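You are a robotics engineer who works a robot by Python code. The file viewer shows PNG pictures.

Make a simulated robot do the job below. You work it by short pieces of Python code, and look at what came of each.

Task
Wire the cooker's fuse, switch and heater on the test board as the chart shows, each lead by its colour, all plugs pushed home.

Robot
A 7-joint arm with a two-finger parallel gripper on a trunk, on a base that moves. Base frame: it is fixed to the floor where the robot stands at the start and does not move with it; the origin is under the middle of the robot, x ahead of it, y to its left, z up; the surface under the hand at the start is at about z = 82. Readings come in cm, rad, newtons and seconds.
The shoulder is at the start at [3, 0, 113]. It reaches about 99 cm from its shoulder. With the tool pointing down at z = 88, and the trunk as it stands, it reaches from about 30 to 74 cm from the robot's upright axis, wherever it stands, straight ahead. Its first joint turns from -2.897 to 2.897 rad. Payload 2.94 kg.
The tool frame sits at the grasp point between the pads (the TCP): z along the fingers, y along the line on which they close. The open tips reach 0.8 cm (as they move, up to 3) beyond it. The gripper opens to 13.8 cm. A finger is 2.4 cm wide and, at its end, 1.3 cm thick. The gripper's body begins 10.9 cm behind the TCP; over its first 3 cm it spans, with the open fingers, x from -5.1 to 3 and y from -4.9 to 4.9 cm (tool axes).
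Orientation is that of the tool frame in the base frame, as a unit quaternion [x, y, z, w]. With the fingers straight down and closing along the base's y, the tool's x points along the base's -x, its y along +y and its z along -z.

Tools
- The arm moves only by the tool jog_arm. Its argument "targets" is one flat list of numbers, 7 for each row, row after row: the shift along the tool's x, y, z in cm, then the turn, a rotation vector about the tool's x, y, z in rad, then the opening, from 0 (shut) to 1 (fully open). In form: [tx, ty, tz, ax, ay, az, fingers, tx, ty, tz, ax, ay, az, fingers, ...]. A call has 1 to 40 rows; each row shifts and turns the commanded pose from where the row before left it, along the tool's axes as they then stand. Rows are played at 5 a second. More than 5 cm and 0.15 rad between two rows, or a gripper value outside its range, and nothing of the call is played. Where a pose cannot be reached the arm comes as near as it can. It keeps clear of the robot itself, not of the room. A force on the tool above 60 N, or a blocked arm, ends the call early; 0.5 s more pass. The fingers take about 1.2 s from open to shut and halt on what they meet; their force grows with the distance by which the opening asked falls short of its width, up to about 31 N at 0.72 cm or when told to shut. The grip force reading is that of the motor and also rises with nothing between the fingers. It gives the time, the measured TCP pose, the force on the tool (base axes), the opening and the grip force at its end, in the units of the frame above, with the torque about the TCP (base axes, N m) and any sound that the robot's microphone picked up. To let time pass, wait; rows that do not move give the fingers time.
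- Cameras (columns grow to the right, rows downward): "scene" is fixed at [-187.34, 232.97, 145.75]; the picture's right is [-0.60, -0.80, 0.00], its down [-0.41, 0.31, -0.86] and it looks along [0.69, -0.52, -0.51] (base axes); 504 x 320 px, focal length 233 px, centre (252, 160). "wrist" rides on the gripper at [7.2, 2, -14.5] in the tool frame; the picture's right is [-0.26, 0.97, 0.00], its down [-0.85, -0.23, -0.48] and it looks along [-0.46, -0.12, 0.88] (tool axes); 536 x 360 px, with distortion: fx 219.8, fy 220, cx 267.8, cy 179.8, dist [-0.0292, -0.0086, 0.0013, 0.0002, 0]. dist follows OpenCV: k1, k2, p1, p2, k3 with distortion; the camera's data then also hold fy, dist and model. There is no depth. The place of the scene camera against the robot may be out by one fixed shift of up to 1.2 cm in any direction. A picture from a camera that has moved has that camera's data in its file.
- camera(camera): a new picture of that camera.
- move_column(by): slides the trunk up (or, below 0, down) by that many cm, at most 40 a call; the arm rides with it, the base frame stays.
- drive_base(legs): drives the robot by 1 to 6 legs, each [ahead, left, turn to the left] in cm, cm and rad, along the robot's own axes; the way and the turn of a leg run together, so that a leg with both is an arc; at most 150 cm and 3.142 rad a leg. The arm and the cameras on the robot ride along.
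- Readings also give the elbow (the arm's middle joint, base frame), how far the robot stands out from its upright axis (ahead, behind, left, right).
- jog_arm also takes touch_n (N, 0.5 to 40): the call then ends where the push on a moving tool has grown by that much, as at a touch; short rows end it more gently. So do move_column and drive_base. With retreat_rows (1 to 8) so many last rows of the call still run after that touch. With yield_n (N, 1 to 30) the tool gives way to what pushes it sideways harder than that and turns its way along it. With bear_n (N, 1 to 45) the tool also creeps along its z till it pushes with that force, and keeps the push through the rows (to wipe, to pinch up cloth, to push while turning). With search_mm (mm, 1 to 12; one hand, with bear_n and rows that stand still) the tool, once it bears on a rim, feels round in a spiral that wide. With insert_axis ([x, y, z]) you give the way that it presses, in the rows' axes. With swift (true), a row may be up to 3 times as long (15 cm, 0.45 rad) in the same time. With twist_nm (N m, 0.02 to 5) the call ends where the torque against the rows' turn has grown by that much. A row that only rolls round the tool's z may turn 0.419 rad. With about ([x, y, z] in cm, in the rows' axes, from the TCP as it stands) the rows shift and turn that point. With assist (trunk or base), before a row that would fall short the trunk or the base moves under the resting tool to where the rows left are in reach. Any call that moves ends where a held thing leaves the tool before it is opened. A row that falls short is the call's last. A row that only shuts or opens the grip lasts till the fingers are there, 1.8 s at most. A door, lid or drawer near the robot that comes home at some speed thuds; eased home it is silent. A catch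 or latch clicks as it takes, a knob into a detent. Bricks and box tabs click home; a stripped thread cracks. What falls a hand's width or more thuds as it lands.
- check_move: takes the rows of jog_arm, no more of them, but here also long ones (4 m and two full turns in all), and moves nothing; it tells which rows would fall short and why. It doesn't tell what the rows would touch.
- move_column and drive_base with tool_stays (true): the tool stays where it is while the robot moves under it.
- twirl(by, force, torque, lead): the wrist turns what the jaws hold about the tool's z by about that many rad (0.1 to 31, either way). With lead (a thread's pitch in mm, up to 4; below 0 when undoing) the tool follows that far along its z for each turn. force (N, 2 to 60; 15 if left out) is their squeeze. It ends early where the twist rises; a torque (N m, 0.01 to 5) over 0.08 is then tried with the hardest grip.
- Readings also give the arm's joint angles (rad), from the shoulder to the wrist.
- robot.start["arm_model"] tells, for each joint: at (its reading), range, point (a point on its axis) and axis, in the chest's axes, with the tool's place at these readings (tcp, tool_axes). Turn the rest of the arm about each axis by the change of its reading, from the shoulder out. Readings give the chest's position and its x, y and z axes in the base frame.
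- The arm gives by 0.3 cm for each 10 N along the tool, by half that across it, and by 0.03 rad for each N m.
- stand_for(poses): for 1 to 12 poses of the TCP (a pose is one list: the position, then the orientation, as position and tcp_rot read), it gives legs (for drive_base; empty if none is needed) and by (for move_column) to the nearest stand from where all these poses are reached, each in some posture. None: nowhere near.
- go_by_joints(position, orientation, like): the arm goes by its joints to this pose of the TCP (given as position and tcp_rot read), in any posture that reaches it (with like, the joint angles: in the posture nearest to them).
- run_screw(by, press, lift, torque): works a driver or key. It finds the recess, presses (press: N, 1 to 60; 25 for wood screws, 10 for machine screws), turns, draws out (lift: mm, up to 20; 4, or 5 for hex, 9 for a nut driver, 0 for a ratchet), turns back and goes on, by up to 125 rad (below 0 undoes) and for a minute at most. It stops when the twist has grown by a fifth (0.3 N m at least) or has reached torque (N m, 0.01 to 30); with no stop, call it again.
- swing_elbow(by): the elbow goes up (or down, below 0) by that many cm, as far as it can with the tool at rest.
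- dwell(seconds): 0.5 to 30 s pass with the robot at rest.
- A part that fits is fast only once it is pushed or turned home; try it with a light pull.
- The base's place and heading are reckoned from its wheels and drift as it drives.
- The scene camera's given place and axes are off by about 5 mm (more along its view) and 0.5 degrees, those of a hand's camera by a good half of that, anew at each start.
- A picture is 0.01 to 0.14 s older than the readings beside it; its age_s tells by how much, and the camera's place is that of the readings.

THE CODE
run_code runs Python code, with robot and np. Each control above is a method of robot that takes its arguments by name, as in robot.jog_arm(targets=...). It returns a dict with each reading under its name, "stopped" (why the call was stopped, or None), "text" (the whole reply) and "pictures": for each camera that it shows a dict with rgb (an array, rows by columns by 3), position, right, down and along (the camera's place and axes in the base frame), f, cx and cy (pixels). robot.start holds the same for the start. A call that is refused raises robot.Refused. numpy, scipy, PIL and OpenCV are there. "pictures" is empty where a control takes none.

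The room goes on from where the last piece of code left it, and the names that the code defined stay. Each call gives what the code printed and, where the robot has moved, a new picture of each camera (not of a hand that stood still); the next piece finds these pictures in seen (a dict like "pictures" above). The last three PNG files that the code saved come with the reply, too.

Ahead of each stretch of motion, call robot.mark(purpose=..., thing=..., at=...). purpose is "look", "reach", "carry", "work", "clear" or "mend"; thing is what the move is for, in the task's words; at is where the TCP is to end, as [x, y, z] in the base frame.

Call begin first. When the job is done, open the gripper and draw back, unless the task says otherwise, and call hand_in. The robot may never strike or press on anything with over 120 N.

Request:
begin()

```text
The code runs in /workdir/runs/start0.
time: 0.0
position: [41.84, 11.14, 123.1]
tcp_rot: [-0.001, 1.0, 0.0, 0.0]
force: [0.4, -0.3, -1.5]
wrist_torque: [-0.02, 0.0, 0.03]
grip_width: 13.81
finger_force: 0.0
joint angles: [-0.611, 0.052, -0.346, 1.573, 0.017, 1.52, 0.265]
elbow: [7.77, 1.95, 149.06]
trunk travel left (down, up): [-35.0, 10.4]
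robot x, y, heading: [0.1, -0.23, 0.003]
stands out: [46.8, 28.3, 28.3, 28.3]
chest position: [-0.0, -0.02, 112.97]
chest axes: [[1.0, 0.0, 0.0], [0.0, 1.0, 0.0], [0.0, 0.0, 1.0]]
at 0 s; pictures: scene, wrist
```

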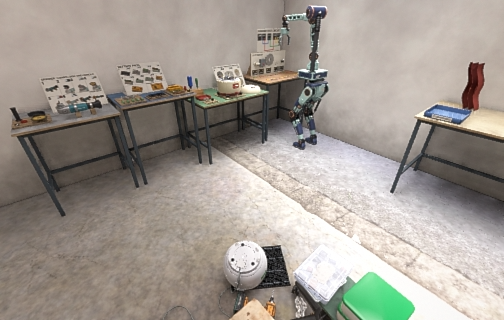

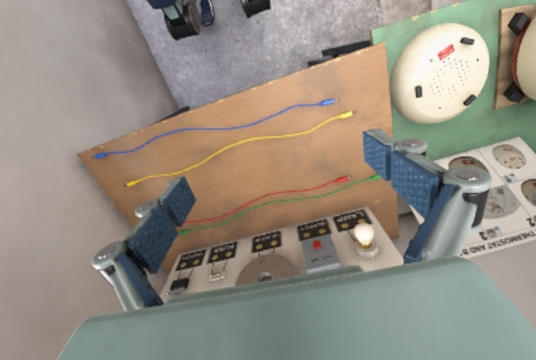

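```python
from PIL import Image
import cv2, pprint
s=robot.start
for k,v in s.items():
    if k not in('pictures',): print(k, v)
for n,p in s['pictures'].items():
    print(n,{k:v for k,v in p.items() if k!='rgb'})
def save(img,name,scale=1,crop=None):
    im=Image.fromarray(img)
    if crop: im=im.crop(crop)
    im=im.resize((int(im.width*scale),int(im.height*scale)),Image.LANCZOS)
    im.save(name)
save(s['pictures']['scene']['rgb'],'a.png',7,(200,0,350,150))
save(s['pictures']['wrist']['rgb'],'b.png',3)
```

```text
stopped None
text time: 0.0
position: [41.84, 11.14, 123.1]
tcp_rot: [-0.001, 1.0, 0.0, 0.0]
force: [0.4, -0.3, -1.5]
wrist_torque: [-0.02, 0.0, 0.03]
grip_width: 13.81
finger_force: 0.0
joint angles: [-0.611, 0.052, -0.346, 1.573, 0.017, 1.52, 0.265]
elbow: [7.77, 1.95, 149.06]
trunk travel left (down, up): [-35.0, 10.4]
robot x, y, heading: [0.1, -0.23, 0.003]
stands out: [46.8, 28.3, 28.3, 28.3]
chest position: [-0.0, -0.02, 112.97]
chest axes: [[1.0, 0.0, 0.0], [0.0, 1.0, 0.0], [0.0, 0.0, 1.0]]
time 0.0
position [41.84, 11.14, 123.1]
tcp_rot [-0.001, 1.0, 0.0, 0.0]
force [0.4, -0.3, -1.5]
wrist_torque [-0.02, 0.0, 0.03]
grip_width 13.81
finger_force 0.0
joint angles [-0.611, 0.052, -0.346, 1.573, 0.017, 1.52, 0.265]
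elbow [7.77, 1.95, 149.06]
trunk travel left (down, up) [-35.0, 10.4]
robot x, y, heading [0.1, -0.23, 0.003]
stands out [46.8, 28.3, 28.3, 28.3]
chest position [-0.0, -0.02, 112.97]
chest axes [[1.0, 0.0, 0.0], [0.0, 1.0, 0.0], [0.0, 0.0, 1.0]]
arm_model {'at': [-0.61052, 0.05288, -0.34558, 1.57202, 0.01798, 1.51966, 0.26442], 'range': [[-2.86234, 2.86234], [-1.46608, 2.05949], [-2.56563, 2.56563], [0.03491, 2.56563], [-2.86234, 2.86234], [-2.00713, 2.00713], [-3.00197, 3.00197]], 'point': [[3.0, 0.0, -14.0], [3.0, 0.0, 0.0], [3.47, 0.33, 10.78], [7.86, 1.99, 35.78], [18.81, 5.02, 38.62], [41.75, 11.23, 37.41], [41.75, 11.23, 30.41]], 'axis': [[0.0, 0.0, -1.0], [-0.5733, 0.8193, 0.0], [0.0434, 0.0303, 0.9986], [-0.2623, 0.9648, -0.0179], [0.9639, 0.2611, -0.0511], [-0.2615, 0.9652, 0.0], [0.0, 0.0, -1.0]], 'slides': [False, False, False, False, False, False, False], 'tcp': [41.75, 11.23, 10.21], 'tool_axes': [[-1.0, -0.0001, 0.0], [-0.0001, 1.0, 0.0], [0.0, 0.0, -1.0]]}
scene {'position': array([-187.34,  232.97,  145.75]), 'right': array([-0.6011, -0.7992,  0.    ]), 'down': array([-0.4068,  0.306 , -0.8607]), 'along': array([ 0.6879, -0.5174, -0.5091]), 'f': 233.1, 'cx': 252.0, 'cy': 160.0, 'age_s': 0.105}
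wrist {'position': array([ 34.49,  13.08, 137.7 ]), 'right': array([ 2.621e-01,  9.650e-01, -4.000e-04]), 'down': array([ 0.8488, -0.2304,  0.476 ]), 'along': array([ 0.4593, -0.1251, -0.8795]), 'f': 219.8, 'cx': 267.8, 'cy': 179.8, 'fy': 220.0, 'dist': array([-0.0292, -0.0086,  0.0013,  0.0002,  0.    ]), 'model': 'radial', 'age_s': 0.12}
at 0 s; pictures: a.png, b.png
```

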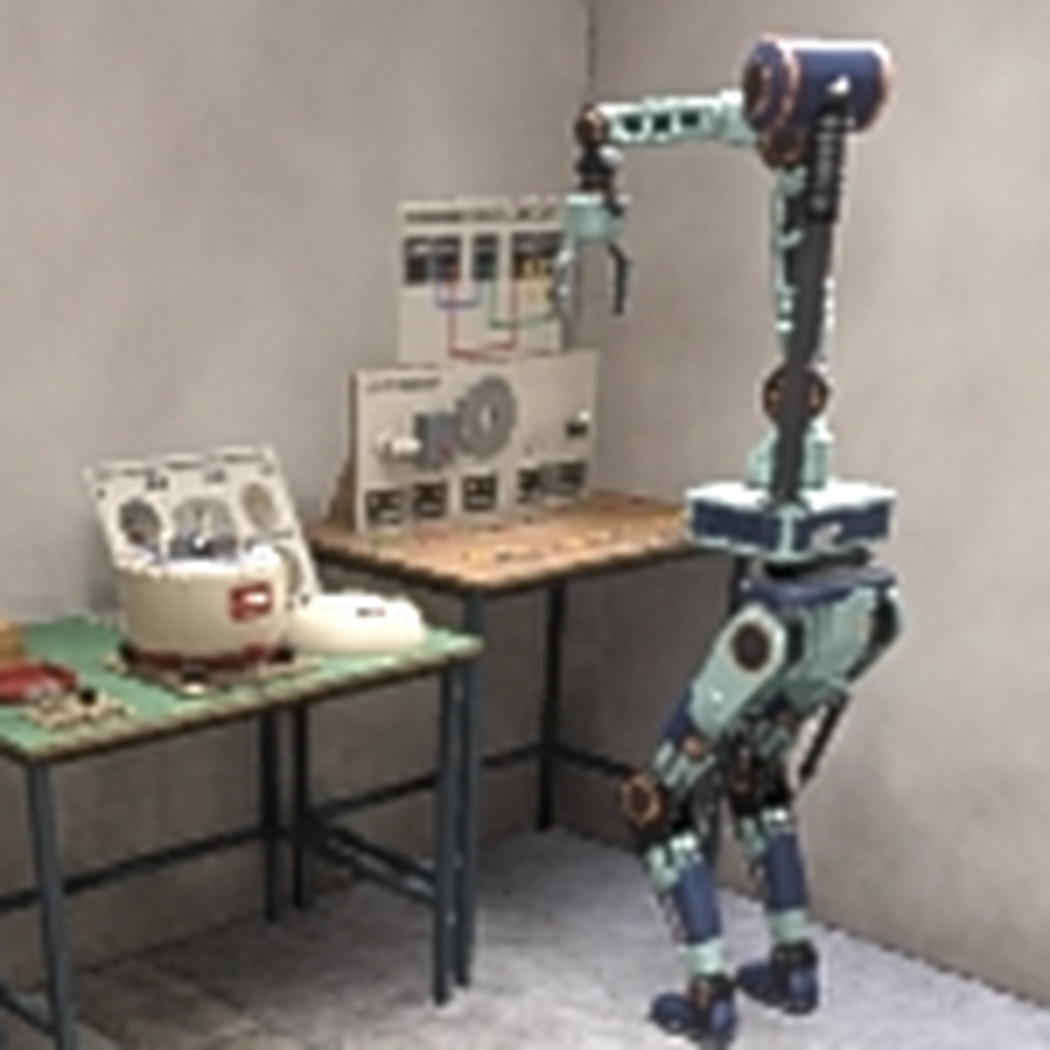

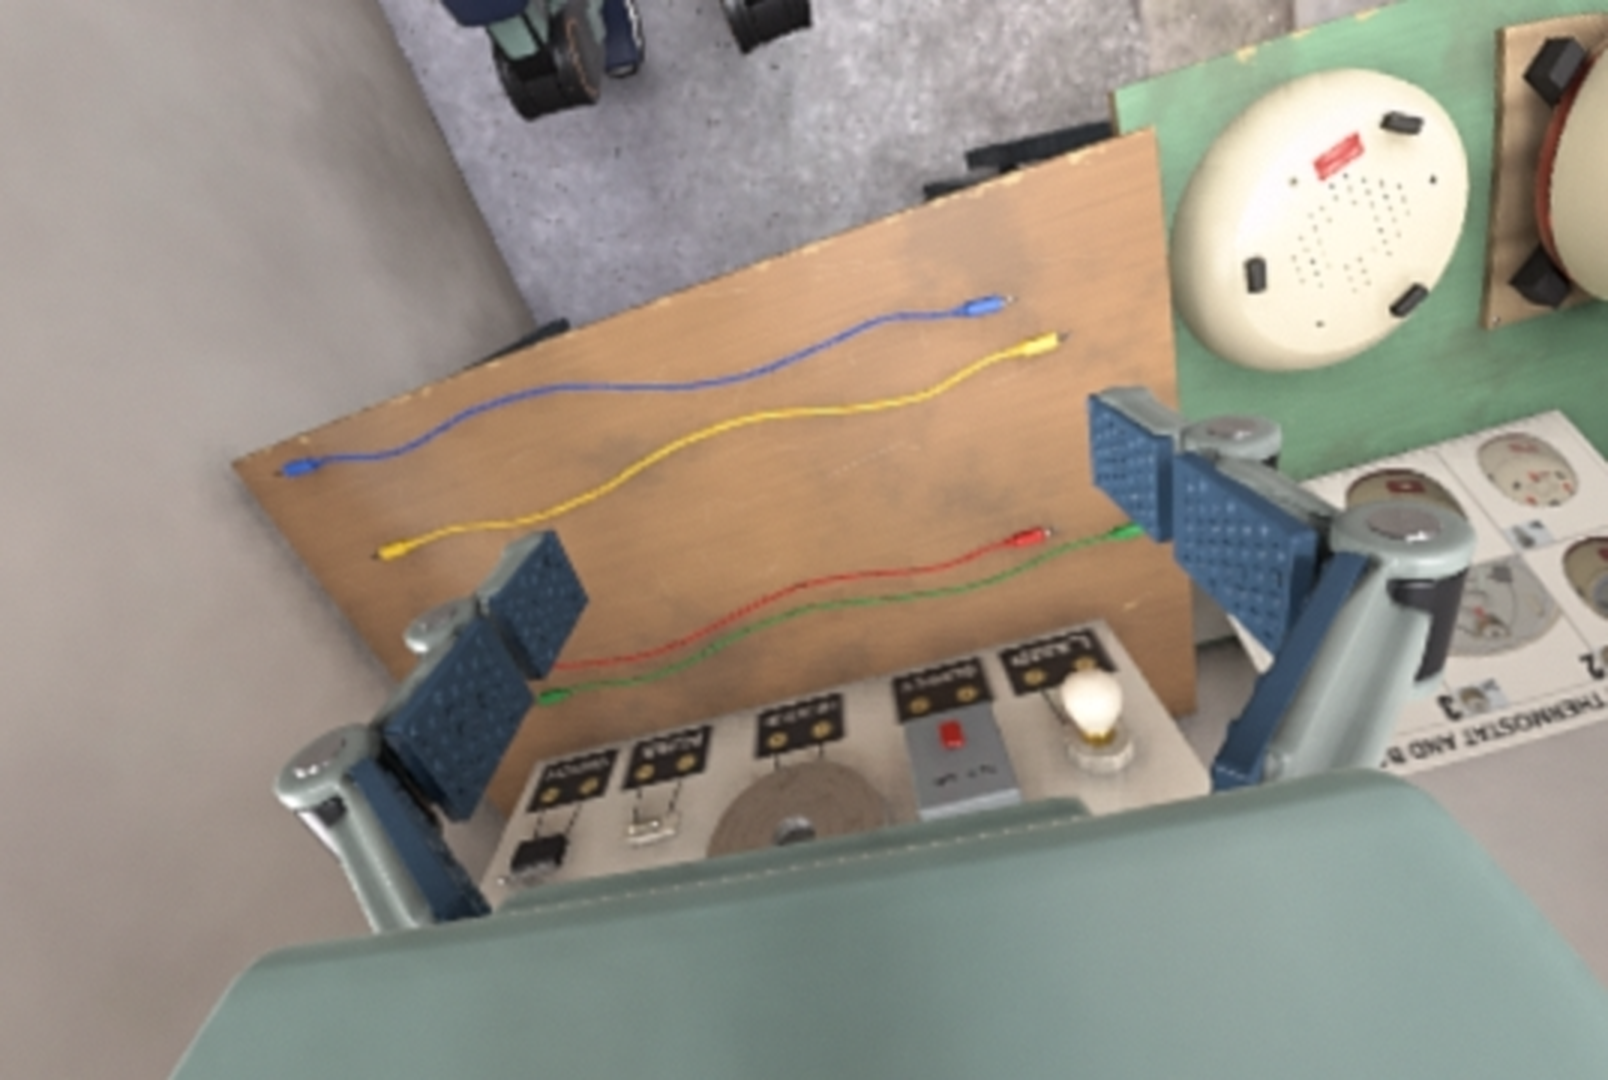

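```python
from scipy.spatial.transform import Rotation as Rot
np.set_printoptions(precision=3,suppress=True,linewidth=160)
def camK(p):
    K=np.array([[p['f'],0,p['cx']],[0,p.get('fy',p['f']),p['cy']],[0,0,1.]])
    d=np.array(p.get('dist',np.zeros(5)),float)
    R=np.array([p['right'],p['down'],p['along']],float)
    u,_,vt=np.linalg.svd(R); R=u@vt
    return K,d,R,np.array(p['position'],float)
def ray(p,uv):
    K,d,R,c=camK(p)
    n=cv2.undistortPointsIter(np.array(uv,float).reshape(-1,1,2),K,d,None,None,(3,50,1e-9)).reshape(-1,2)
    v=np.c_[n,np.ones(len(n))]@R
    return c,v/np.linalg.norm(v,axis=1)[:,None]
def onplane(p,uv,p0=(0,0,82),n=(0,0,1)):
    c,v=ray(p,uv); n=np.array(n,float)
    t=((np.array(p0)-c)@n)/(v@n)
    return c+v*t[:,None]
def proj(p,X):
    K,d,R,c=camK(p)
    X=np.array(X,float).reshape(-1,3)
    Y=(X-c)@R.T
    x=Y[:,0]/Y[:,2]; y=Y[:,1]/Y[:,2]; r2=x*x+y*y
    rad=1+d[0]*r2+d[1]*r2*r2+d[4]*r2**3
    xd=x*rad+2*d[2]*x*y+d[3]*(r2+2*x*x); yd=y*rad+d[2]*(r2+2*y*y)+2*d[3]*x*y
    o=np.c_[K[0,0]*xd+K[0,2],K[1,1]*yd+K[1,2]]
    o[(Y[:,2]<=0)|(r2>3.5)]=-1e4
    return o
def tri(obs):
    A=np.zeros((3,3));b=np.zeros(3);L=[]
    for p,uv in obs:
        c,v=ray(p,uv);v=v[0];M=np.eye(3)-np.outer(v,v);A+=M;b+=M@c;L.append((M,c))
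    X=np.linalg.solve(A,b)
    return X,[round(float(np.linalg.norm(M@(X-c))),3) for M,c in L]
def ortho(p,o,ex,ey,w,h,res):
    # picture with top-left o, right ex, down ey
    W=int(w*res);H=int(h*res)
    i,j=np.meshgrid(np.arange(W),np.arange(H))
    X=np.array(o,float)+(i.reshape(-1,1)/res)*np.array(ex,float)+(j.reshape(-1,1)/res)*np.array(ey,float)
    uv=proj(p,X).astype(np.float32).reshape(H,W,2)
    return cv2.remap(p['rgb'],uv[...,0],uv[...,1],cv2.INTER_CUBIC)
W0=s['pictures']['wrist'];S0=s['pictures']['scene']
def f3(uv): return (np.array(uv)+.5)/3-.5
def f7(uv): return (np.array(uv)+.5)/7-.5+np.array([200,0])
for name,uv in dict(tFR=(232,463),tFL=(1153,128),tBL=(1195,712),blueR=(298,468),blueL=(985,305),yelR=(393,550),yelL=(1040,345),redL=(1028,538),greenL=(1128,532),greenR=(552,696),boardL=(1108,620),boardR=(535,757)).items():
    print(name,onplane(W0,f3(uv)))
print(tri([(W0,f3((1153,128))),(S0,f7((478,588)))]))
print('bulb',tri([(W0,f3((1092,700))),(S0,f7((392,445)))]))
print('heater',tri([(W0,f3((795,830))),(S0,f7((488,415)))]))
print('switch',tri([(W0,f3((540,855))),(S0,f7((578,428)))]))
print('boardBL',tri([(W0,f3((1108,620))),(S0,f7((360,535)))]))
im=ortho(W0,(80,50,82),(0,-1,0),(-1,0,0),100,65,12)
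Image.fromarray(im).save('a.png')
save(S0['rgb'],'b.png',18,(245,22,295,82))
```

```text
tFR [[ 41.681 -44.034  82.   ]]
tFL [[37.122 38.771 82.   ]]
tBL [[96.479 42.132 82.   ]]
blueR [[ 43.884 -38.102  82.   ]]
blueL [[46.493 24.95  82.   ]]
yelR [[ 53.998 -34.077  82.   ]]
yelL [[50.856 28.946 82.   ]]
redL [[68.945 25.978 82.   ]]
greenL [[70.812 35.403 82.   ]]
greenR [[ 75.135 -26.977  82.   ]]
boardL [[80.809 33.02  82.   ]]
boardR [[ 83.231 -33.115  82.   ]]
(array([37.223, 39.521, 80.448]), [0.041, 0.041])
bulb (array([77.212, 26.816, 97.471]), [1.31, 1.31])
heater (array([ 80.834,   0.162, 100.97 ]), [0.672, 0.672])
switch (array([ 82.98 , -26.541,  96.526]), [0.263, 0.263])
boardBL (array([80.788, 33.013, 82.034]), [0.007, 0.007])
at 0 s; pictures: a.png, b.png
```

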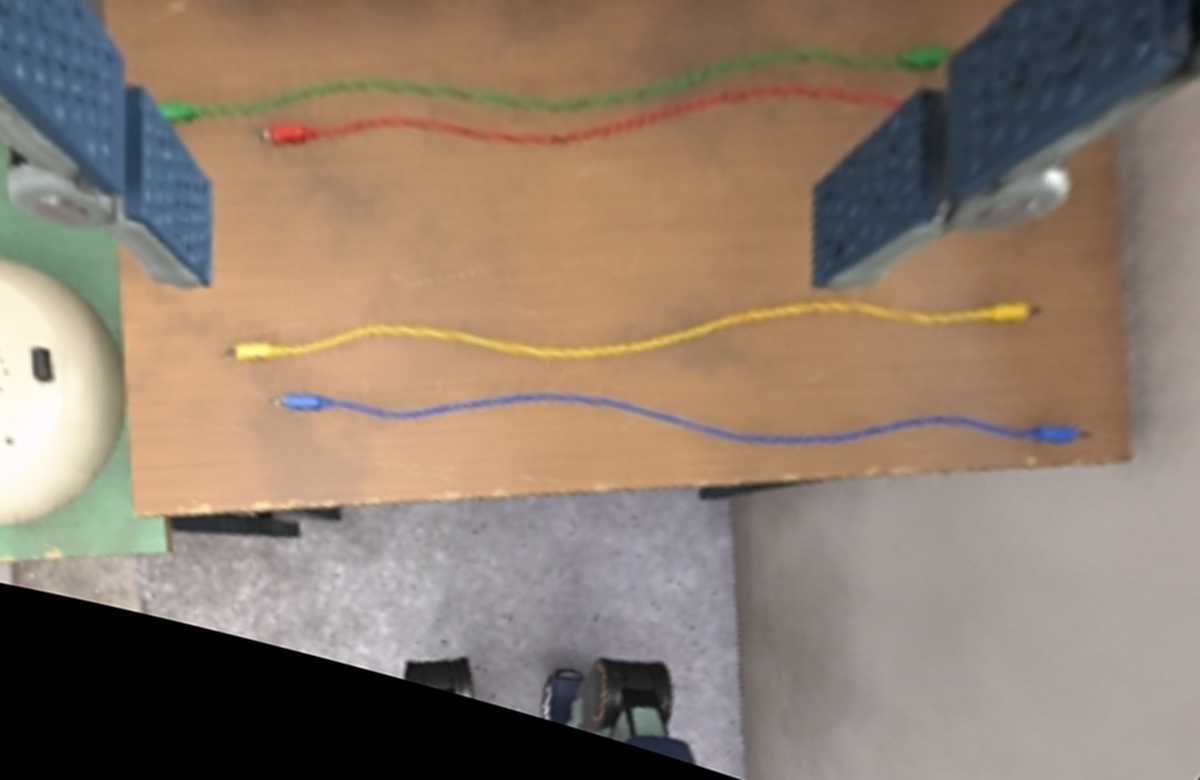

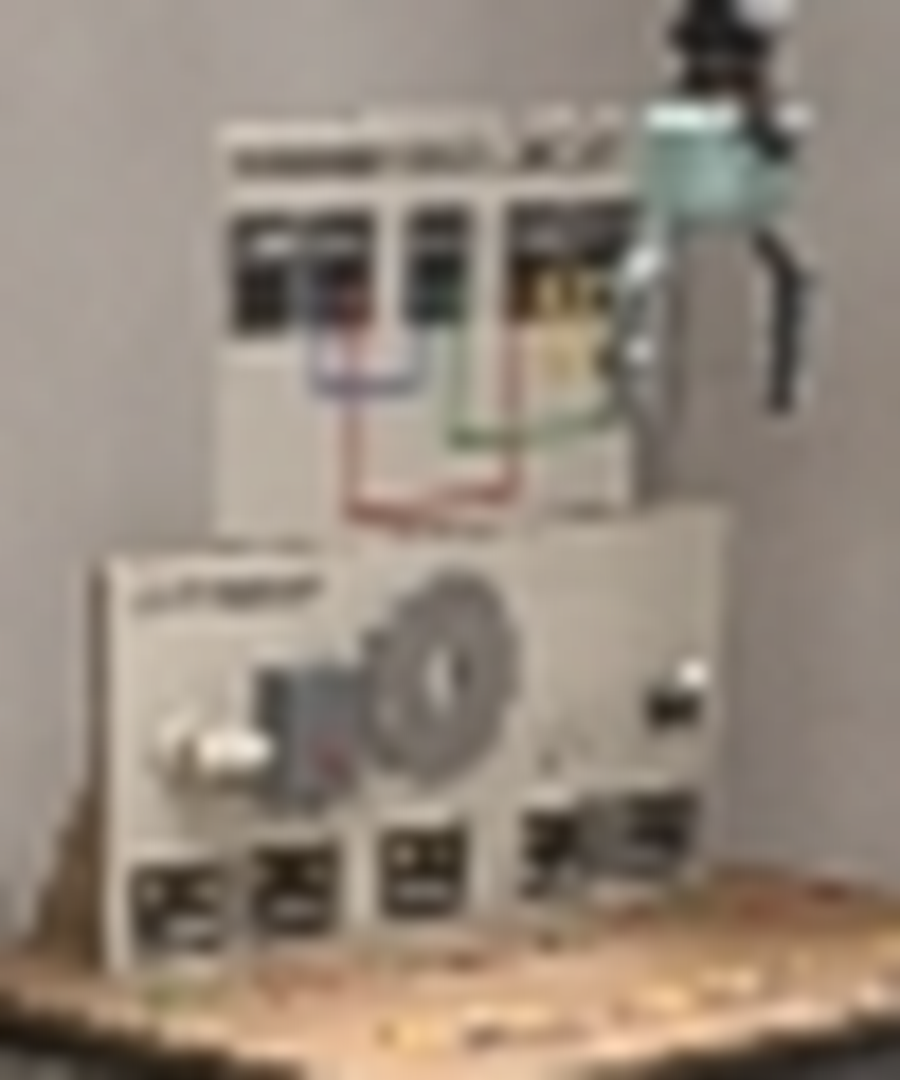

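```python
from scipy.spatial.transform import Slerp
from scipy.interpolate import CubicSpline, PchipInterpolator
ST={'r':s}
def pose(r=None):
    r=r or ST['r']; return np.array(r['position'],float),Rot.from_quat(r['tcp_rot'])
R_DOWN=Rot.from_matrix(np.diag([-1.,1,-1]))
def ori(yaw,tilt,roll=0):
    # fingers lean by tilt (deg) from straight down toward heading yaw (deg); roll about the heading
    return Rot.from_euler('z',yaw,degrees=True)*Rot.from_euler('x',roll,degrees=True)*Rot.from_euler('y',-tilt,degrees=True)*R_DOWN
def rows_from(poses,start=None):
    p,R=start or pose(); out=[]
    for q,Q,g in poses:
        out+=list(R.inv().apply(np.array(q)-p))+list((R.inv()*Q).as_rotvec())+[float(np.clip(g,0,1))]
        p,R=np.array(q,float),Q
    return [float(x) for x in out]
def path(wps,g0,step=3.5,ang=0.12,start=None,smooth=True):
    # wps: (pos,Rot,opening); one flowing path through them
    p,R=start or pose()
    P=np.array([p]+[w[0] for w in wps],float); Q=Rot.concatenate([R]+[w[1] for w in wps]); G=[g0]+[w[2] for w in wps]
    d=[max(np.linalg.norm(P[i+1]-P[i])/step,(Q[i].inv()*Q[i+1]).magnitude()/ang,1e-3) for i in range(len(wps))]
    T=np.r_[0,np.cumsum(d)]
    fp=PchipInterpolator(T,P) if smooth and len(wps)>1 else (lambda t: np.array([np.interp(t,T,P[:,k]) for k in range(3)]).T)
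    sl=Slerp(T,Q)
    n=max(1,int(np.ceil(T[-1])))
    while True:
        if n>=5:
            v=np.ones(n); v[0]=.5; v[-1]=.4; v[-2]=.8
        else: v=np.ones(n)
        t=np.minimum(np.cumsum(v)/v.sum()*T[-1],T[-1])
        ps=[(fp(x),sl(x),np.interp(x,T,G)) for x in t]
        a=np.array(rows_from(ps,(p,R))).reshape(-1,7)
        if np.linalg.norm(a[:,:3],axis=1).max()<=min(4.9,step*1.3) and np.linalg.norm(a[:,3:6],axis=1).max()<=0.148: return ps
        n+=1
def show(r):
    print({k:r.get(k) for k in('time','stopped','position','tcp_rot','force','wrist_torque','grip_width','finger_force','joint angles','elbow')})
    extra=[l for l in r['text'].split('\n') if not any(l.startswith(k) for k in('time','position','tcp_rot','force:','wrist_torque','grip_width','finger_force','joint angles','elbow','stands out','chest axes'))]
    print(extra)
def jog(ps,start=None,**kw):
    r=robot.jog_arm(targets=rows_from(ps,start),**kw); ST['r']=r; show(r); return r
def chk(ps,start=None):
    r=robot.check_move(targets=rows_from(ps,start)); print(r['text']); return r
ps=path([((56,4,119),ori(0,52),1)],1)
print(len(ps),ori(0,52).as_matrix())
chk(ps)
```

```text
8 [[-0.616  0.     0.788]
 [ 0.     1.     0.   ]
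 [-0.788  0.    -0.616]]
every row is in reach
at 0 s; pictures: scene, wrist
```

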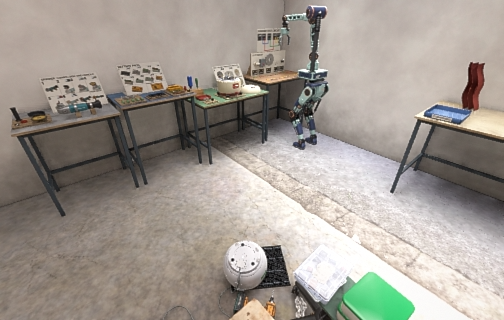

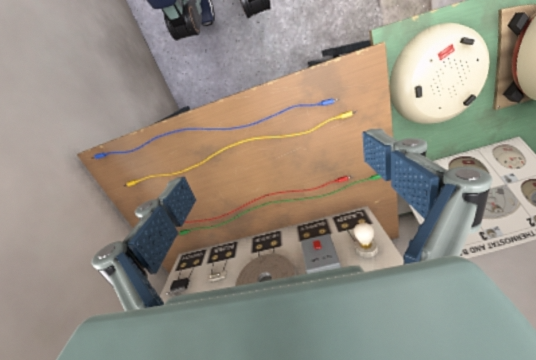

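```python
robot.mark(purpose='look',thing='chart',at=[56,4,119])
r=jog(ps)
W1=robot.camera(camera='wrist')['pictures']['wrist']
print({k:v for k,v in W1.items() if k!='rgb'})
save(np.ascontiguousarray(W1['rgb'][::-1,::-1]),'a.png',3)
```

```text
{'time': 2.2, 'stopped': None, 'position': [55.57, 4.03, 119.2], 'tcp_rot': [0.0, 0.899, 0.0, 0.438], 'force': [-0.1, 0.1, 0.0], 'wrist_torque': [-0.03, 0.02, -0.01], 'grip_width': 13.81, 'finger_force': 0.1, 'joint angles': [-0.464, -0.134, -0.311, 2.178, -0.682, 0.237, 0.733], 'elbow': [2.08, -1.63, 149.0]}
["joints allow a turn about the tool's z of: [0.0, -4.189]", 'trunk travel left (down, up): [-35.0, 10.4]', 'robot x, y, heading: [0.1, -0.23, 0.003]', 'chest position: [-0.01, 0.06, 112.95]']
{'position': array([ 39.71,   5.89, 122.47]), 'right': array([0.162, 0.965, 0.205]), 'down': array([ 0.147, -0.229,  0.962]), 'along': array([ 0.976, -0.125, -0.179]), 'f': 219.8, 'cx': 267.8, 'cy': 179.8, 'fy': 220.0, 'dist': array([-0.029, -0.009,  0.001,  0.   ,  0.   ]), 'model': 'radial', 'age_s': 0.114}
at 2 s; pictures: scene, wrist, a.png
```

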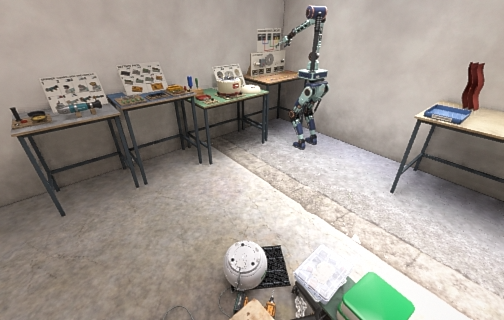

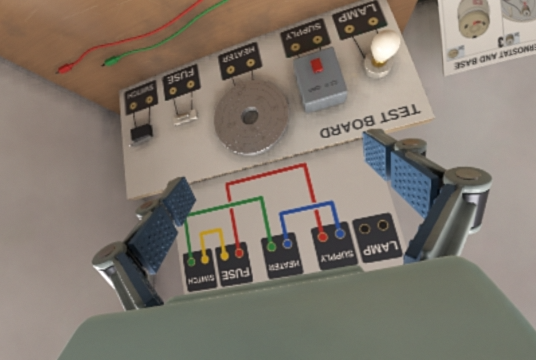

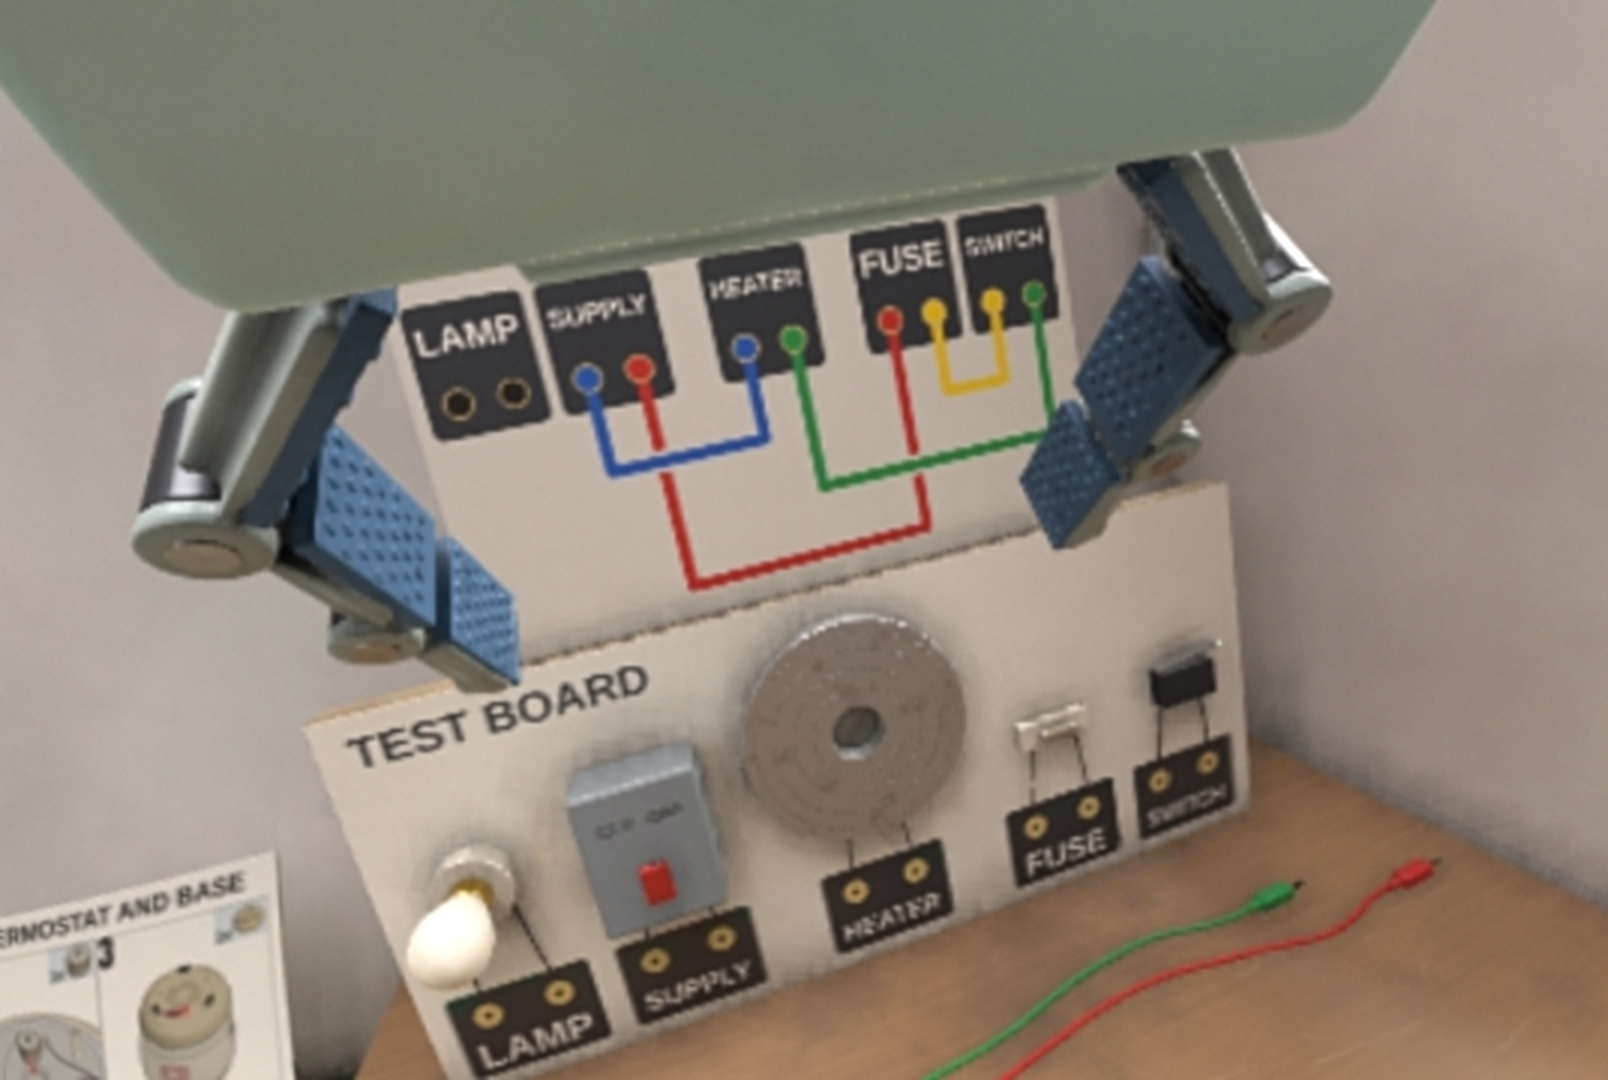

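```python
def g3(uv): # from the turned 3x picture
    u=(np.array(uv,float)+.5)/3-.5
    return np.array([535,359])-u
def refine(p,uv,rad=4):
    img=p['rgb'].astype(float); uv=np.array(uv,float)
    for it in range(6):
        x0,y0=np.round(uv).astype(int); R_=int(rad+2)
        yy,xx=np.mgrid[y0-R_:y0+R_+1,x0-R_:x0+R_+1]
        pa=img[np.clip(yy,0,359),np.clip(xx,0,535)]
        w=np.clip(pa[...,0]-pa[...,2]-15,0,None)*np.clip(rad+.5-np.hypot(xx-uv[0],yy-uv[1]),0,1)
        uv=np.array([(w*xx).sum(),(w*yy).sum()])/w.sum()
    return uv
names=['LAMP_L','LAMP_R','SUP_L','SUP_R','HEAT_L','HEAT_R','FUSE_L','FUSE_R','SW_L','SW_R']
u1=[(487,1015),(559,993),(654,960),(721,938),(855,891),(916,870),(1036,826),(1089,807),(1159,780),(1208,762)]
u0=[(1085,663),(1034,676),(967,693),(919,705),(822,729),(777,740),(688,762),(645,772),(592,786),(550,795)]
SO={};OBS={n:[] for n in names}
for n,a,b in zip(names,u1,u0):
    a=refine(W1,g3(a),5);b=refine(W0,f3(b),4)
    OBS[n]+=[(W1,a),(W0,b)]
    X,e=tri(OBS[n]);SO[n]=X;print(n,X,e)
print('greenR',tri([(W0,f3((552,696))),(W1,g3((1273,896)))]))
print('redR',onplane(W1,g3((1413,873)),(0,0,82.6)))
print('bulb',tri([(W0,f3((1092,700))),(W1,g3((450,942)))]))
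print('rocker',tri([(W0,f3((951,735))),(W1,g3((657,882)))]))
print('supply top front L',tri([(W0,f3((1018,790))),(W1,g3((570,803)))]))
print('supply bot front L',tri([(W0,f3((995,707))),(W1,g3((610,935)))]))
print('switch',tri([(W0,f3((540,855))),(W1,g3((1183,683)))]))
print('board BR',tri([(W0,f3((535,757))),(W1,g3((1250,808)))]))
save(W0['rgb'],'a.png',7,(165,190,410,310))
save(W1['rgb'],'b.png',6,(40,0,300,150))
```

```text
LAMP_L [80.735 28.436 88.005] [0.042, 0.042]
LAMP_R [80.485 23.461 88.345] [0.064, 0.064]
SUP_L [80.62  16.815 88.545] [0.061, 0.061]
SUP_R [80.674 12.117 88.748] [0.066, 0.066]
HEAT_L [80.906  2.175 89.096] [0.008, 0.008]
HEAT_R [80.967 -2.394 89.264] [0.002, 0.002]
FUSE_L [ 81.134 -12.081  89.623] [0.059, 0.059]
FUSE_R [ 81.506 -16.715  89.519] [0.082, 0.082]
SW_L [ 81.994 -23.216  89.447] [0.111, 0.111]
SW_R [ 82.684 -28.181  89.107] [0.146, 0.146]
greenR (array([ 72.802, -24.547,  85.241]), [0.098, 0.098])
redR [[ 72.676 -36.214  82.6  ]]
bulb (array([74.661, 25.584, 98.378]), [0.021, 0.021])
rocker (array([76.782, 14.277, 97.07 ]), [0.021, 0.021])
supply top front L (array([ 77.463,  18.05 , 103.193]), [0.102, 0.102])
supply bot front L (array([79.403, 18.786, 92.367]), [0.103, 0.103])
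switch (array([ 83.051, -26.836,  96.286]), [0.08, 0.08])
board BR (array([ 79.039, -28.802,  86.871]), [0.261, 0.261])
at 2 s; pictures: a.png, b.png
```

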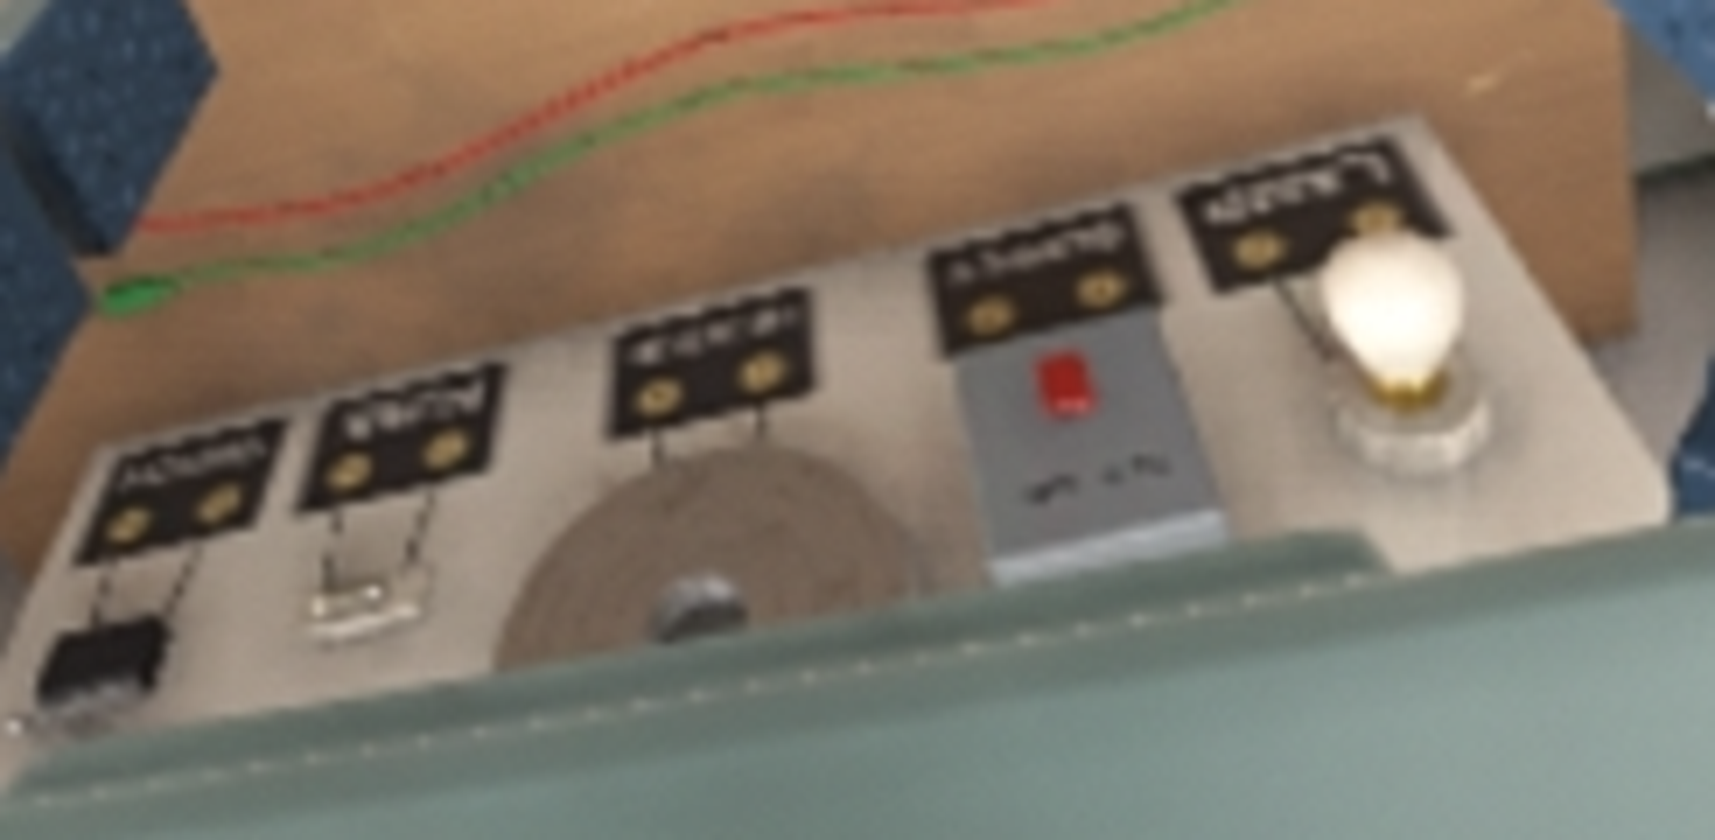

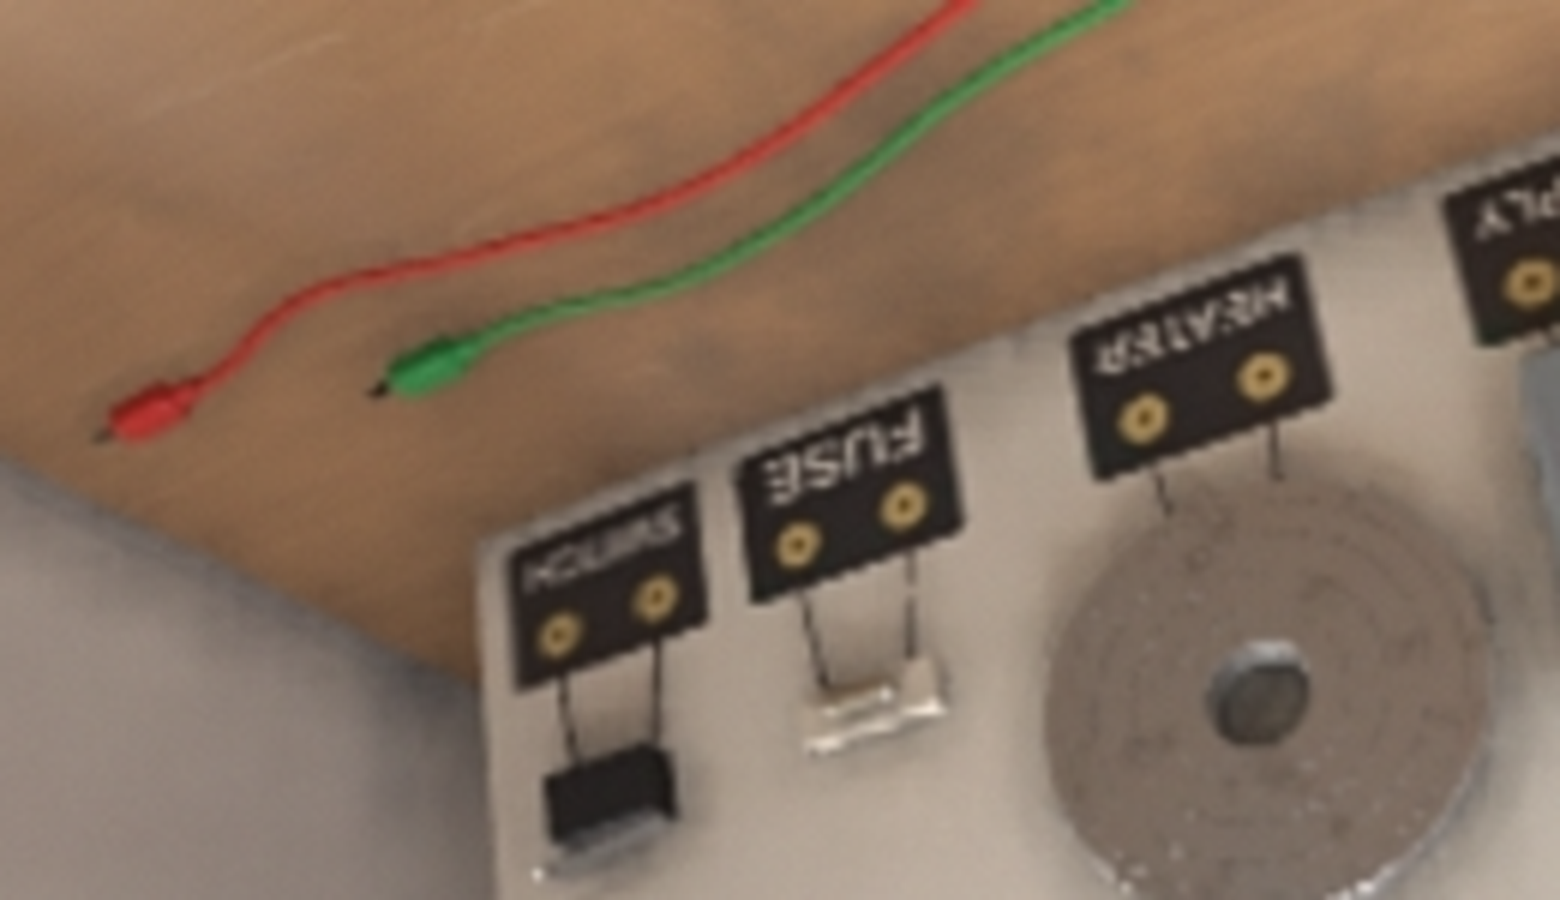

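```python
print({k:v for k,v in seen['wrist'].items() if k!='rgb'})
rr=robot.camera(camera='wrist');print(rr['text'])
W1b=rr['pictures']['wrist']
print({k:v for k,v in W1b.items() if k!='rgb'})
for n in names: print(n,OBS[n][0][1],refine(W1b,OBS[n][0][1],5),OBS[n][1][1])
print(r['text'])
```

```text
{'position': array([ 39.71,   5.89, 122.47]), 'right': array([0.162, 0.965, 0.205]), 'down': array([ 0.147, -0.229,  0.962]), 'along': array([ 0.976, -0.125, -0.179]), 'f': 219.8, 'cx': 267.8, 'cy': 179.8, 'fy': 220.0, 'dist': array([-0.029, -0.009,  0.001,  0.   ,  0.   ]), 'model': 'radial', 'age_s': 0.114}
taken
{'position': array([ 39.71,   5.89, 122.47]), 'right': array([0.162, 0.965, 0.205]), 'down': array([ 0.147, -0.229,  0.962]), 'along': array([ 0.976, -0.125, -0.179]), 'f': 219.8, 'cx': 267.8, 'cy': 179.8, 'fy': 220.0, 'dist': array([-0.029, -0.009,  0.001,  0.   ,  0.   ]), 'model': 'radial', 'age_s': 0.114}
LAMP_L [372.701  20.903] [372.684  20.887] [361.217 221.838]
LAMP_R [348.898  28.56 ] [348.868  28.562] [344.354 225.208]
SUP_L [316.991  39.069] [317.005  39.085] [321.766 230.749]
SUP_R [294.987  46.635] [294.952  46.604] [306.062 234.605]
HEAT_L [250.171  62.256] [250.172  62.252] [273.395 242.821]
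HEAT_R [230.312  69.273] [230.315  69.258] [258.704 246.341]
FUSE_L [190.181  83.851] [190.138  83.849] [228.195 253.708]
FUSE_R [172.481  90.299] [172.492  90.305] [214.516 257.029]
SW_L [148.911  99.231] [148.938  99.237] [195.87  261.584]
SW_R [132.846 105.336] [132.799 105.379] [182.814 264.854]
time: 2.2
position: [55.57, 4.03, 119.2]
tcp_rot: [0.0, 0.899, 0.0, 0.438]
force: [-0.1, 0.1, 0.0]
wrist_torque: [-0.03, 0.02, -0.01]
grip_width: 13.81
finger_force: 0.1
joint angles: [-0.464, -0.134, -0.311, 2.178, -0.682, 0.237, 0.733]
elbow: [2.08, -1.63, 149.0]
joints allow a turn about the tool's z of: [0.0, -4.189]
trunk travel left (down, up): [-35.0, 10.4]
robot x, y, heading: [0.1, -0.23, 0.003]
stands out: [57.0, 28.3, 28.3, 28.3]
chest position: [-0.01, 0.06, 112.95]
chest axes: [[1.0, 0.0, 0.0], [0.0, 1.0, -0.0001], [0.0, 0.0001, 1.0]]
at 2 s; pictures: none, as the robot has not moved
```

```python
from scipy.optimize import least_squares
AM=s['arm_model'];q0=np.array(AM['at']);PT=np.array(AM['point']);AX=np.array(AM['axis']);AX/=np.linalg.norm(AX,axis=1)[:,None];RG=np.array(AM['range'])
def fk(q,chest=(0,0,112.97),full=False):
    R=np.eye(3);t=np.zeros(3);pts=[]
    for i in range(7):
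        pts.append(R@PT[i]+t+chest)
        Ri=Rot.from_rotvec(AX[i]*(q[i]-q0[i])).as_matrix()
        t=R@(PT[i]-Ri@PT[i])+t;R=R@Ri
    p=R@np.array(AM['tcp'])+t+chest;Q=Rot.from_matrix(R@np.array(AM['tool_axes']).T)
    return (p,Q,np.array(pts)) if full else (p,Q)
print(fk(r['joint angles'])[0],fk(r['joint angles'])[1].as_quat())
# nominal mount from start
p0,Q0=pose(s)
def corr(p,m):
    K,d,R,c=camK(p)
    o=dict(p);o['position']=c+R.T@m[:3];R2=Rot.from_rotvec(m[3:6]).as_matrix().T@R
    o['right'],o['down'],o['along']=R2;return o
def sockets(b):
    x0,z0,yaw=b[:3];ys=b[3:13]
    return np.array([[x0-np.tan(yaw)*y,y,z0] for y in ys])
def fit(extra=None,verbose=True):
    def res(v):
        m=v[:6];S=sockets(v[6:]);e=[]
        for i,n in enumerate(names):
            for p,uv in OBS[n]: e+=list((proj(corr(p,m),S[i])[0]-uv)/0.3)
        e+=list(m[:3]/0.25)+list(m[3:]/0.005)
        d=-np.diff(v[9:19])[::2];e+=list((d-d.mean())/0.01)
        return np.array(e)
    v0=np.r_[np.zeros(6),81,89,0.04,[SO[n][1] for n in names]]
    o=least_squares(res,v0,loss='soft_l1',f_scale=2);v=o.x
    if verbose:
        C=np.linalg.inv(o.jac.T@o.jac);print('mount',v[:6],'board',v[6:],'\nsd',np.sqrt(np.diag(C)),'rms px',np.sqrt(np.mean(o.fun[:-11]**2))*.3)
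    return v,o
v,o=fit();print((o.fun[:40]*.3).reshape(10,4))
```

```text
[ 55.637   3.93  119.229] [ 0.001  0.899 -0.     0.438]
mount [ 0.03   0.232 -0.168 -0.003 -0.003 -0.003] board [ 82.516  88.164   0.061  28.218  23.411  16.747  11.942   1.744  -3.062 -13.33  -18.136 -24.919 -29.726] 
sd [0.249 0.229 0.16  0.005 0.002 0.002 0.523 0.669 0.003 0.39  0.349 0.307 0.29  0.303 0.332 0.44  0.493 0.598 0.658] rms px 0.14511908258845518
[[-0.011  0.038 -0.248 -0.714]
 [ 0.106 -0.013  0.016  0.083]
 [ 0.119  0.048  0.106  0.151]
 [-0.088  0.024 -0.03   0.22 ]
 [-0.014 -0.027  0.13  -0.001]
 [-0.085  0.04   0.03   0.092]
 [-0.061 -0.02   0.084  0.108]
 [ 0.004  0.033  0.044  0.088]
 [-0.102 -0.046 -0.087  0.022]
 [ 0.028 -0.102  0.077 -0.186]]
at 2 s; pictures: none, as the robot has not moved
```

```python
def ik(p,Q,qs,chest):
    def res(q):
        a,B,pts=fk(q,chest,True)
        # elbow kept up
        sh,el,wr=pts[1],pts[3],pts[5]
        n=np.cross(wr-sh,[0,0,1]);n/=np.linalg.norm(n)
        return np.r_[a-p,(B*Q.inv()).as_rotvec()*30,0.02*((el-sh)@n),0.01*(q-qs)]
    o=least_squares(res,np.clip(qs,RG[:,0]+.01,RG[:,1]-.01),bounds=(RG[:,0],RG[:,1]))
    return o.x,np.linalg.norm(o.fun[:6])
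def tcp_for(tip,Q): return np.array(tip,float)-Q.apply([0,0,3.0])
T=dict(redL=((68.5,26,82.7),93),supR=((80,12,88),3),redR=((72.7,-36,82.7),-87),fuseL=((81.5,-13,88),3),grR=((74.5,-27,82.7),-87),swR=((82.5,-29.7,88),3),yelL=((50.5,28,82.7),93),yelR=((53.5,-33,82.7),-87),blR=((43.6,-37,82.7),-87),blL=((46,24,82.7),93))
for chest in [(0,0,113),(7,0,113),(7,0,93)]:
    print(chest)
    for k,(t,h) in T.items():
        Q=ori(h,38);q,e=ik(tcp_for(t,Q),Q,np.array([0,.5,0,1.5,0,.6,0]),np.array(chest,float));print('  ',k,q,round(e,2))
P=[list(tcp_for(t,ori(h,38)))+list(ori(h,38).as_quat()) for t,h in T.values()]
print(robot.stand_for(poses=[[float(x) for x in p] for p in P])['text'])
```

```text
(0, 0, 113)
   redL [-0.11   1.236  0.003  0.876  0.749  1.118 -1.883] 0.0
   supR [-0.188  0.921 -0.002  1.362 -0.389  0.216  0.488] 0.0
   redR [ 0.241  1.509 -0.049  0.312 -0.635  1.185  1.484] 0.0
   fuseL [ 0.23   0.974  0.002  1.252  0.569  0.32  -0.771] 0.0
   grR [ 0.082  1.567 -0.37   0.206 -0.299  1.293  1.523] 0.0
   swR [ 0.467  1.202  0.003  0.784  0.539  0.631 -0.875] 0.0
   yelL [-0.191  0.823  0.002  1.788  1.08   0.762 -2.33 ] 0.0
   yelR [ 0.283  0.86  -0.002  1.7   -1.145  0.691  2.193] 0.0
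   blR [ 0.435  0.739 -0.001  1.998 -1.487  0.577  2.45 ] 0.0
   blL [-0.122  0.747  0.001  1.976  1.142  0.74  -2.497] 0.0
(7, 0, 113)
   redL [-0.123  1.029  0.002  1.32   0.857  0.945 -2.074] 0.0
   supR [-0.214  0.77  -0.004  1.675 -1.179  0.103  1.305] 0.0
   redR [ 0.274  1.141 -0.002  1.077 -0.85   0.884  1.79 ] 0.0
   fuseL [ 0.26   0.814  0.003  1.583  1.066  0.214 -1.306] 0.0
   grR [ 0.131  1.14  -0.002  1.08  -0.823  0.968  1.887] 0.0
   swR [ 0.518  0.988  0.002  1.223  0.797  0.48  -1.206] 0.0
   yelL [-0.223  0.723  0.001  2.039  1.259  0.69  -2.53 ] 0.0
   yelR [ 0.326  0.755 -0.001  1.955 -1.36   0.624  2.415] 0.0
   blR [ 0.514  0.661 -0.001  2.209  1.367 -0.559 -0.44 ] 0.0
   blL [-0.145  0.66   0.001  2.212  1.325  0.683 -2.71 ] 0.0
(7, 0, 93)
   redL [-0.123  0.73   0.002  1.258  0.717  1.202 -1.783] 0.0
   supR [-0.211  0.473 -0.     1.535 -0.21   0.486  0.312] 0.0
   redR [ 0.274  0.869 -0.003  1.003 -0.697  1.133  1.504] 0.0
   fuseL [ 0.259  0.531  0.001  1.44   0.361  0.56  -0.557] 0.0
   grR [ 0.131  0.867 -0.003  1.007 -0.698  1.22   1.619] 0.0
   swR [ 0.518  0.758  0.002  1.053  0.475  0.808 -0.809] 0.0
   yelL [-0.221  0.291  0.004  1.982  0.848  0.94  -1.944] 0.0
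   yelR [ 0.325  0.347 -0.003  1.899 -0.879  0.835  1.783] 0.0
   blR [ 0.507  0.173 -0.008  2.149 -0.976  0.676  1.748] 0.0
   blL [-0.141  0.17   0.006  2.152  0.851  0.951 -2.037] 0.0
legs: [[15.0, 0.0, 0.0]]
by: 0.0
at 2 s; pictures: scene, wrist
```

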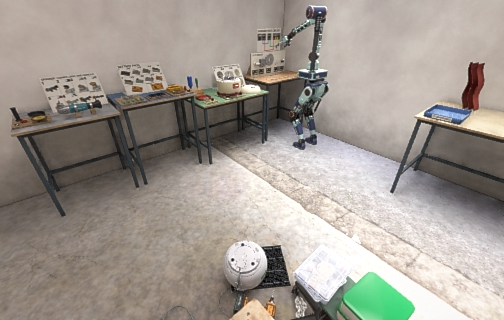

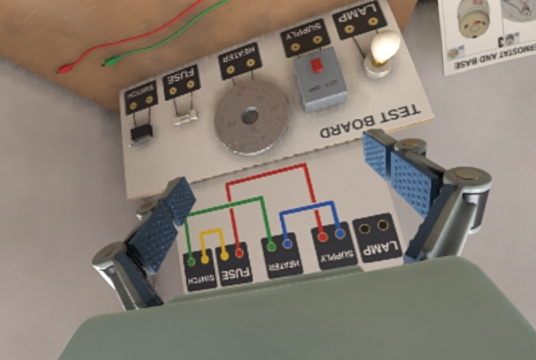

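```python
robot.mark(purpose='reach',thing='red lead',at=[62.6,4,99.2])
r=robot.move_column(by=-20);ST['r']=r;show(r);print(r['stands out'])
W2=robot.camera(camera='wrist')['pictures']['wrist']
r=robot.drive_base(legs=[[7,0,0]]);ST['r']=r;show(r);print(r['stands out'])
W3=robot.camera(camera='wrist')['pictures']['wrist']
def up(p,name,scale=3,crop=None):
    save(np.ascontiguousarray(p['rgb'][::-1,::-1]),name,scale,crop)
up(W2,'a.png');up(W3,'b.png')
```

```text
{'time': 5.2, 'stopped': None, 'position': [55.65, 3.95, 99.19], 'tcp_rot': [0.0, 0.899, 0.0, 0.438], 'force': [-1.0, 0.8, -0.1], 'wrist_torque': [0.01, 0.02, 0.02], 'grip_width': 13.81, 'finger_force': 0.1, 'joint angles': [-0.489, -0.131, -0.335, 2.182, -0.71, 0.232, 0.761], 'elbow': [2.17, -1.67, 129.42]}
['trunk travel left (down, up): [-15.0, 30.4]', 'robot x, y, heading: [0.1, -0.23, 0.003]', 'chest position: [-0.01, 0.15, 93.12]']
[57.1, 28.3, 28.3, 28.3]
{'time': 7.2, 'stopped': None, 'position': [62.9, 4.06, 99.17], 'tcp_rot': [-0.001, 0.899, 0.0, 0.438], 'force': [0.9, 0.2, 0.2], 'wrist_torque': [0.02, -0.01, 0.03], 'grip_width': 13.81, 'finger_force': 0.1, 'joint angles': [-0.661, -0.143, -0.489, 2.178, -0.792, 0.255, 0.833], 'elbow': [9.51, -2.66, 128.83]}
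['trunk travel left (down, up): [-15.0, 30.3]', 'robot x, y, heading: [7.22, 0.48, -0.002]', 'chest position: [7.36, 0.01, 93.03]']
[57.1, 28.3, 28.3, 28.3]
at 7 s; pictures: scene, wrist, a.png, b.png
```

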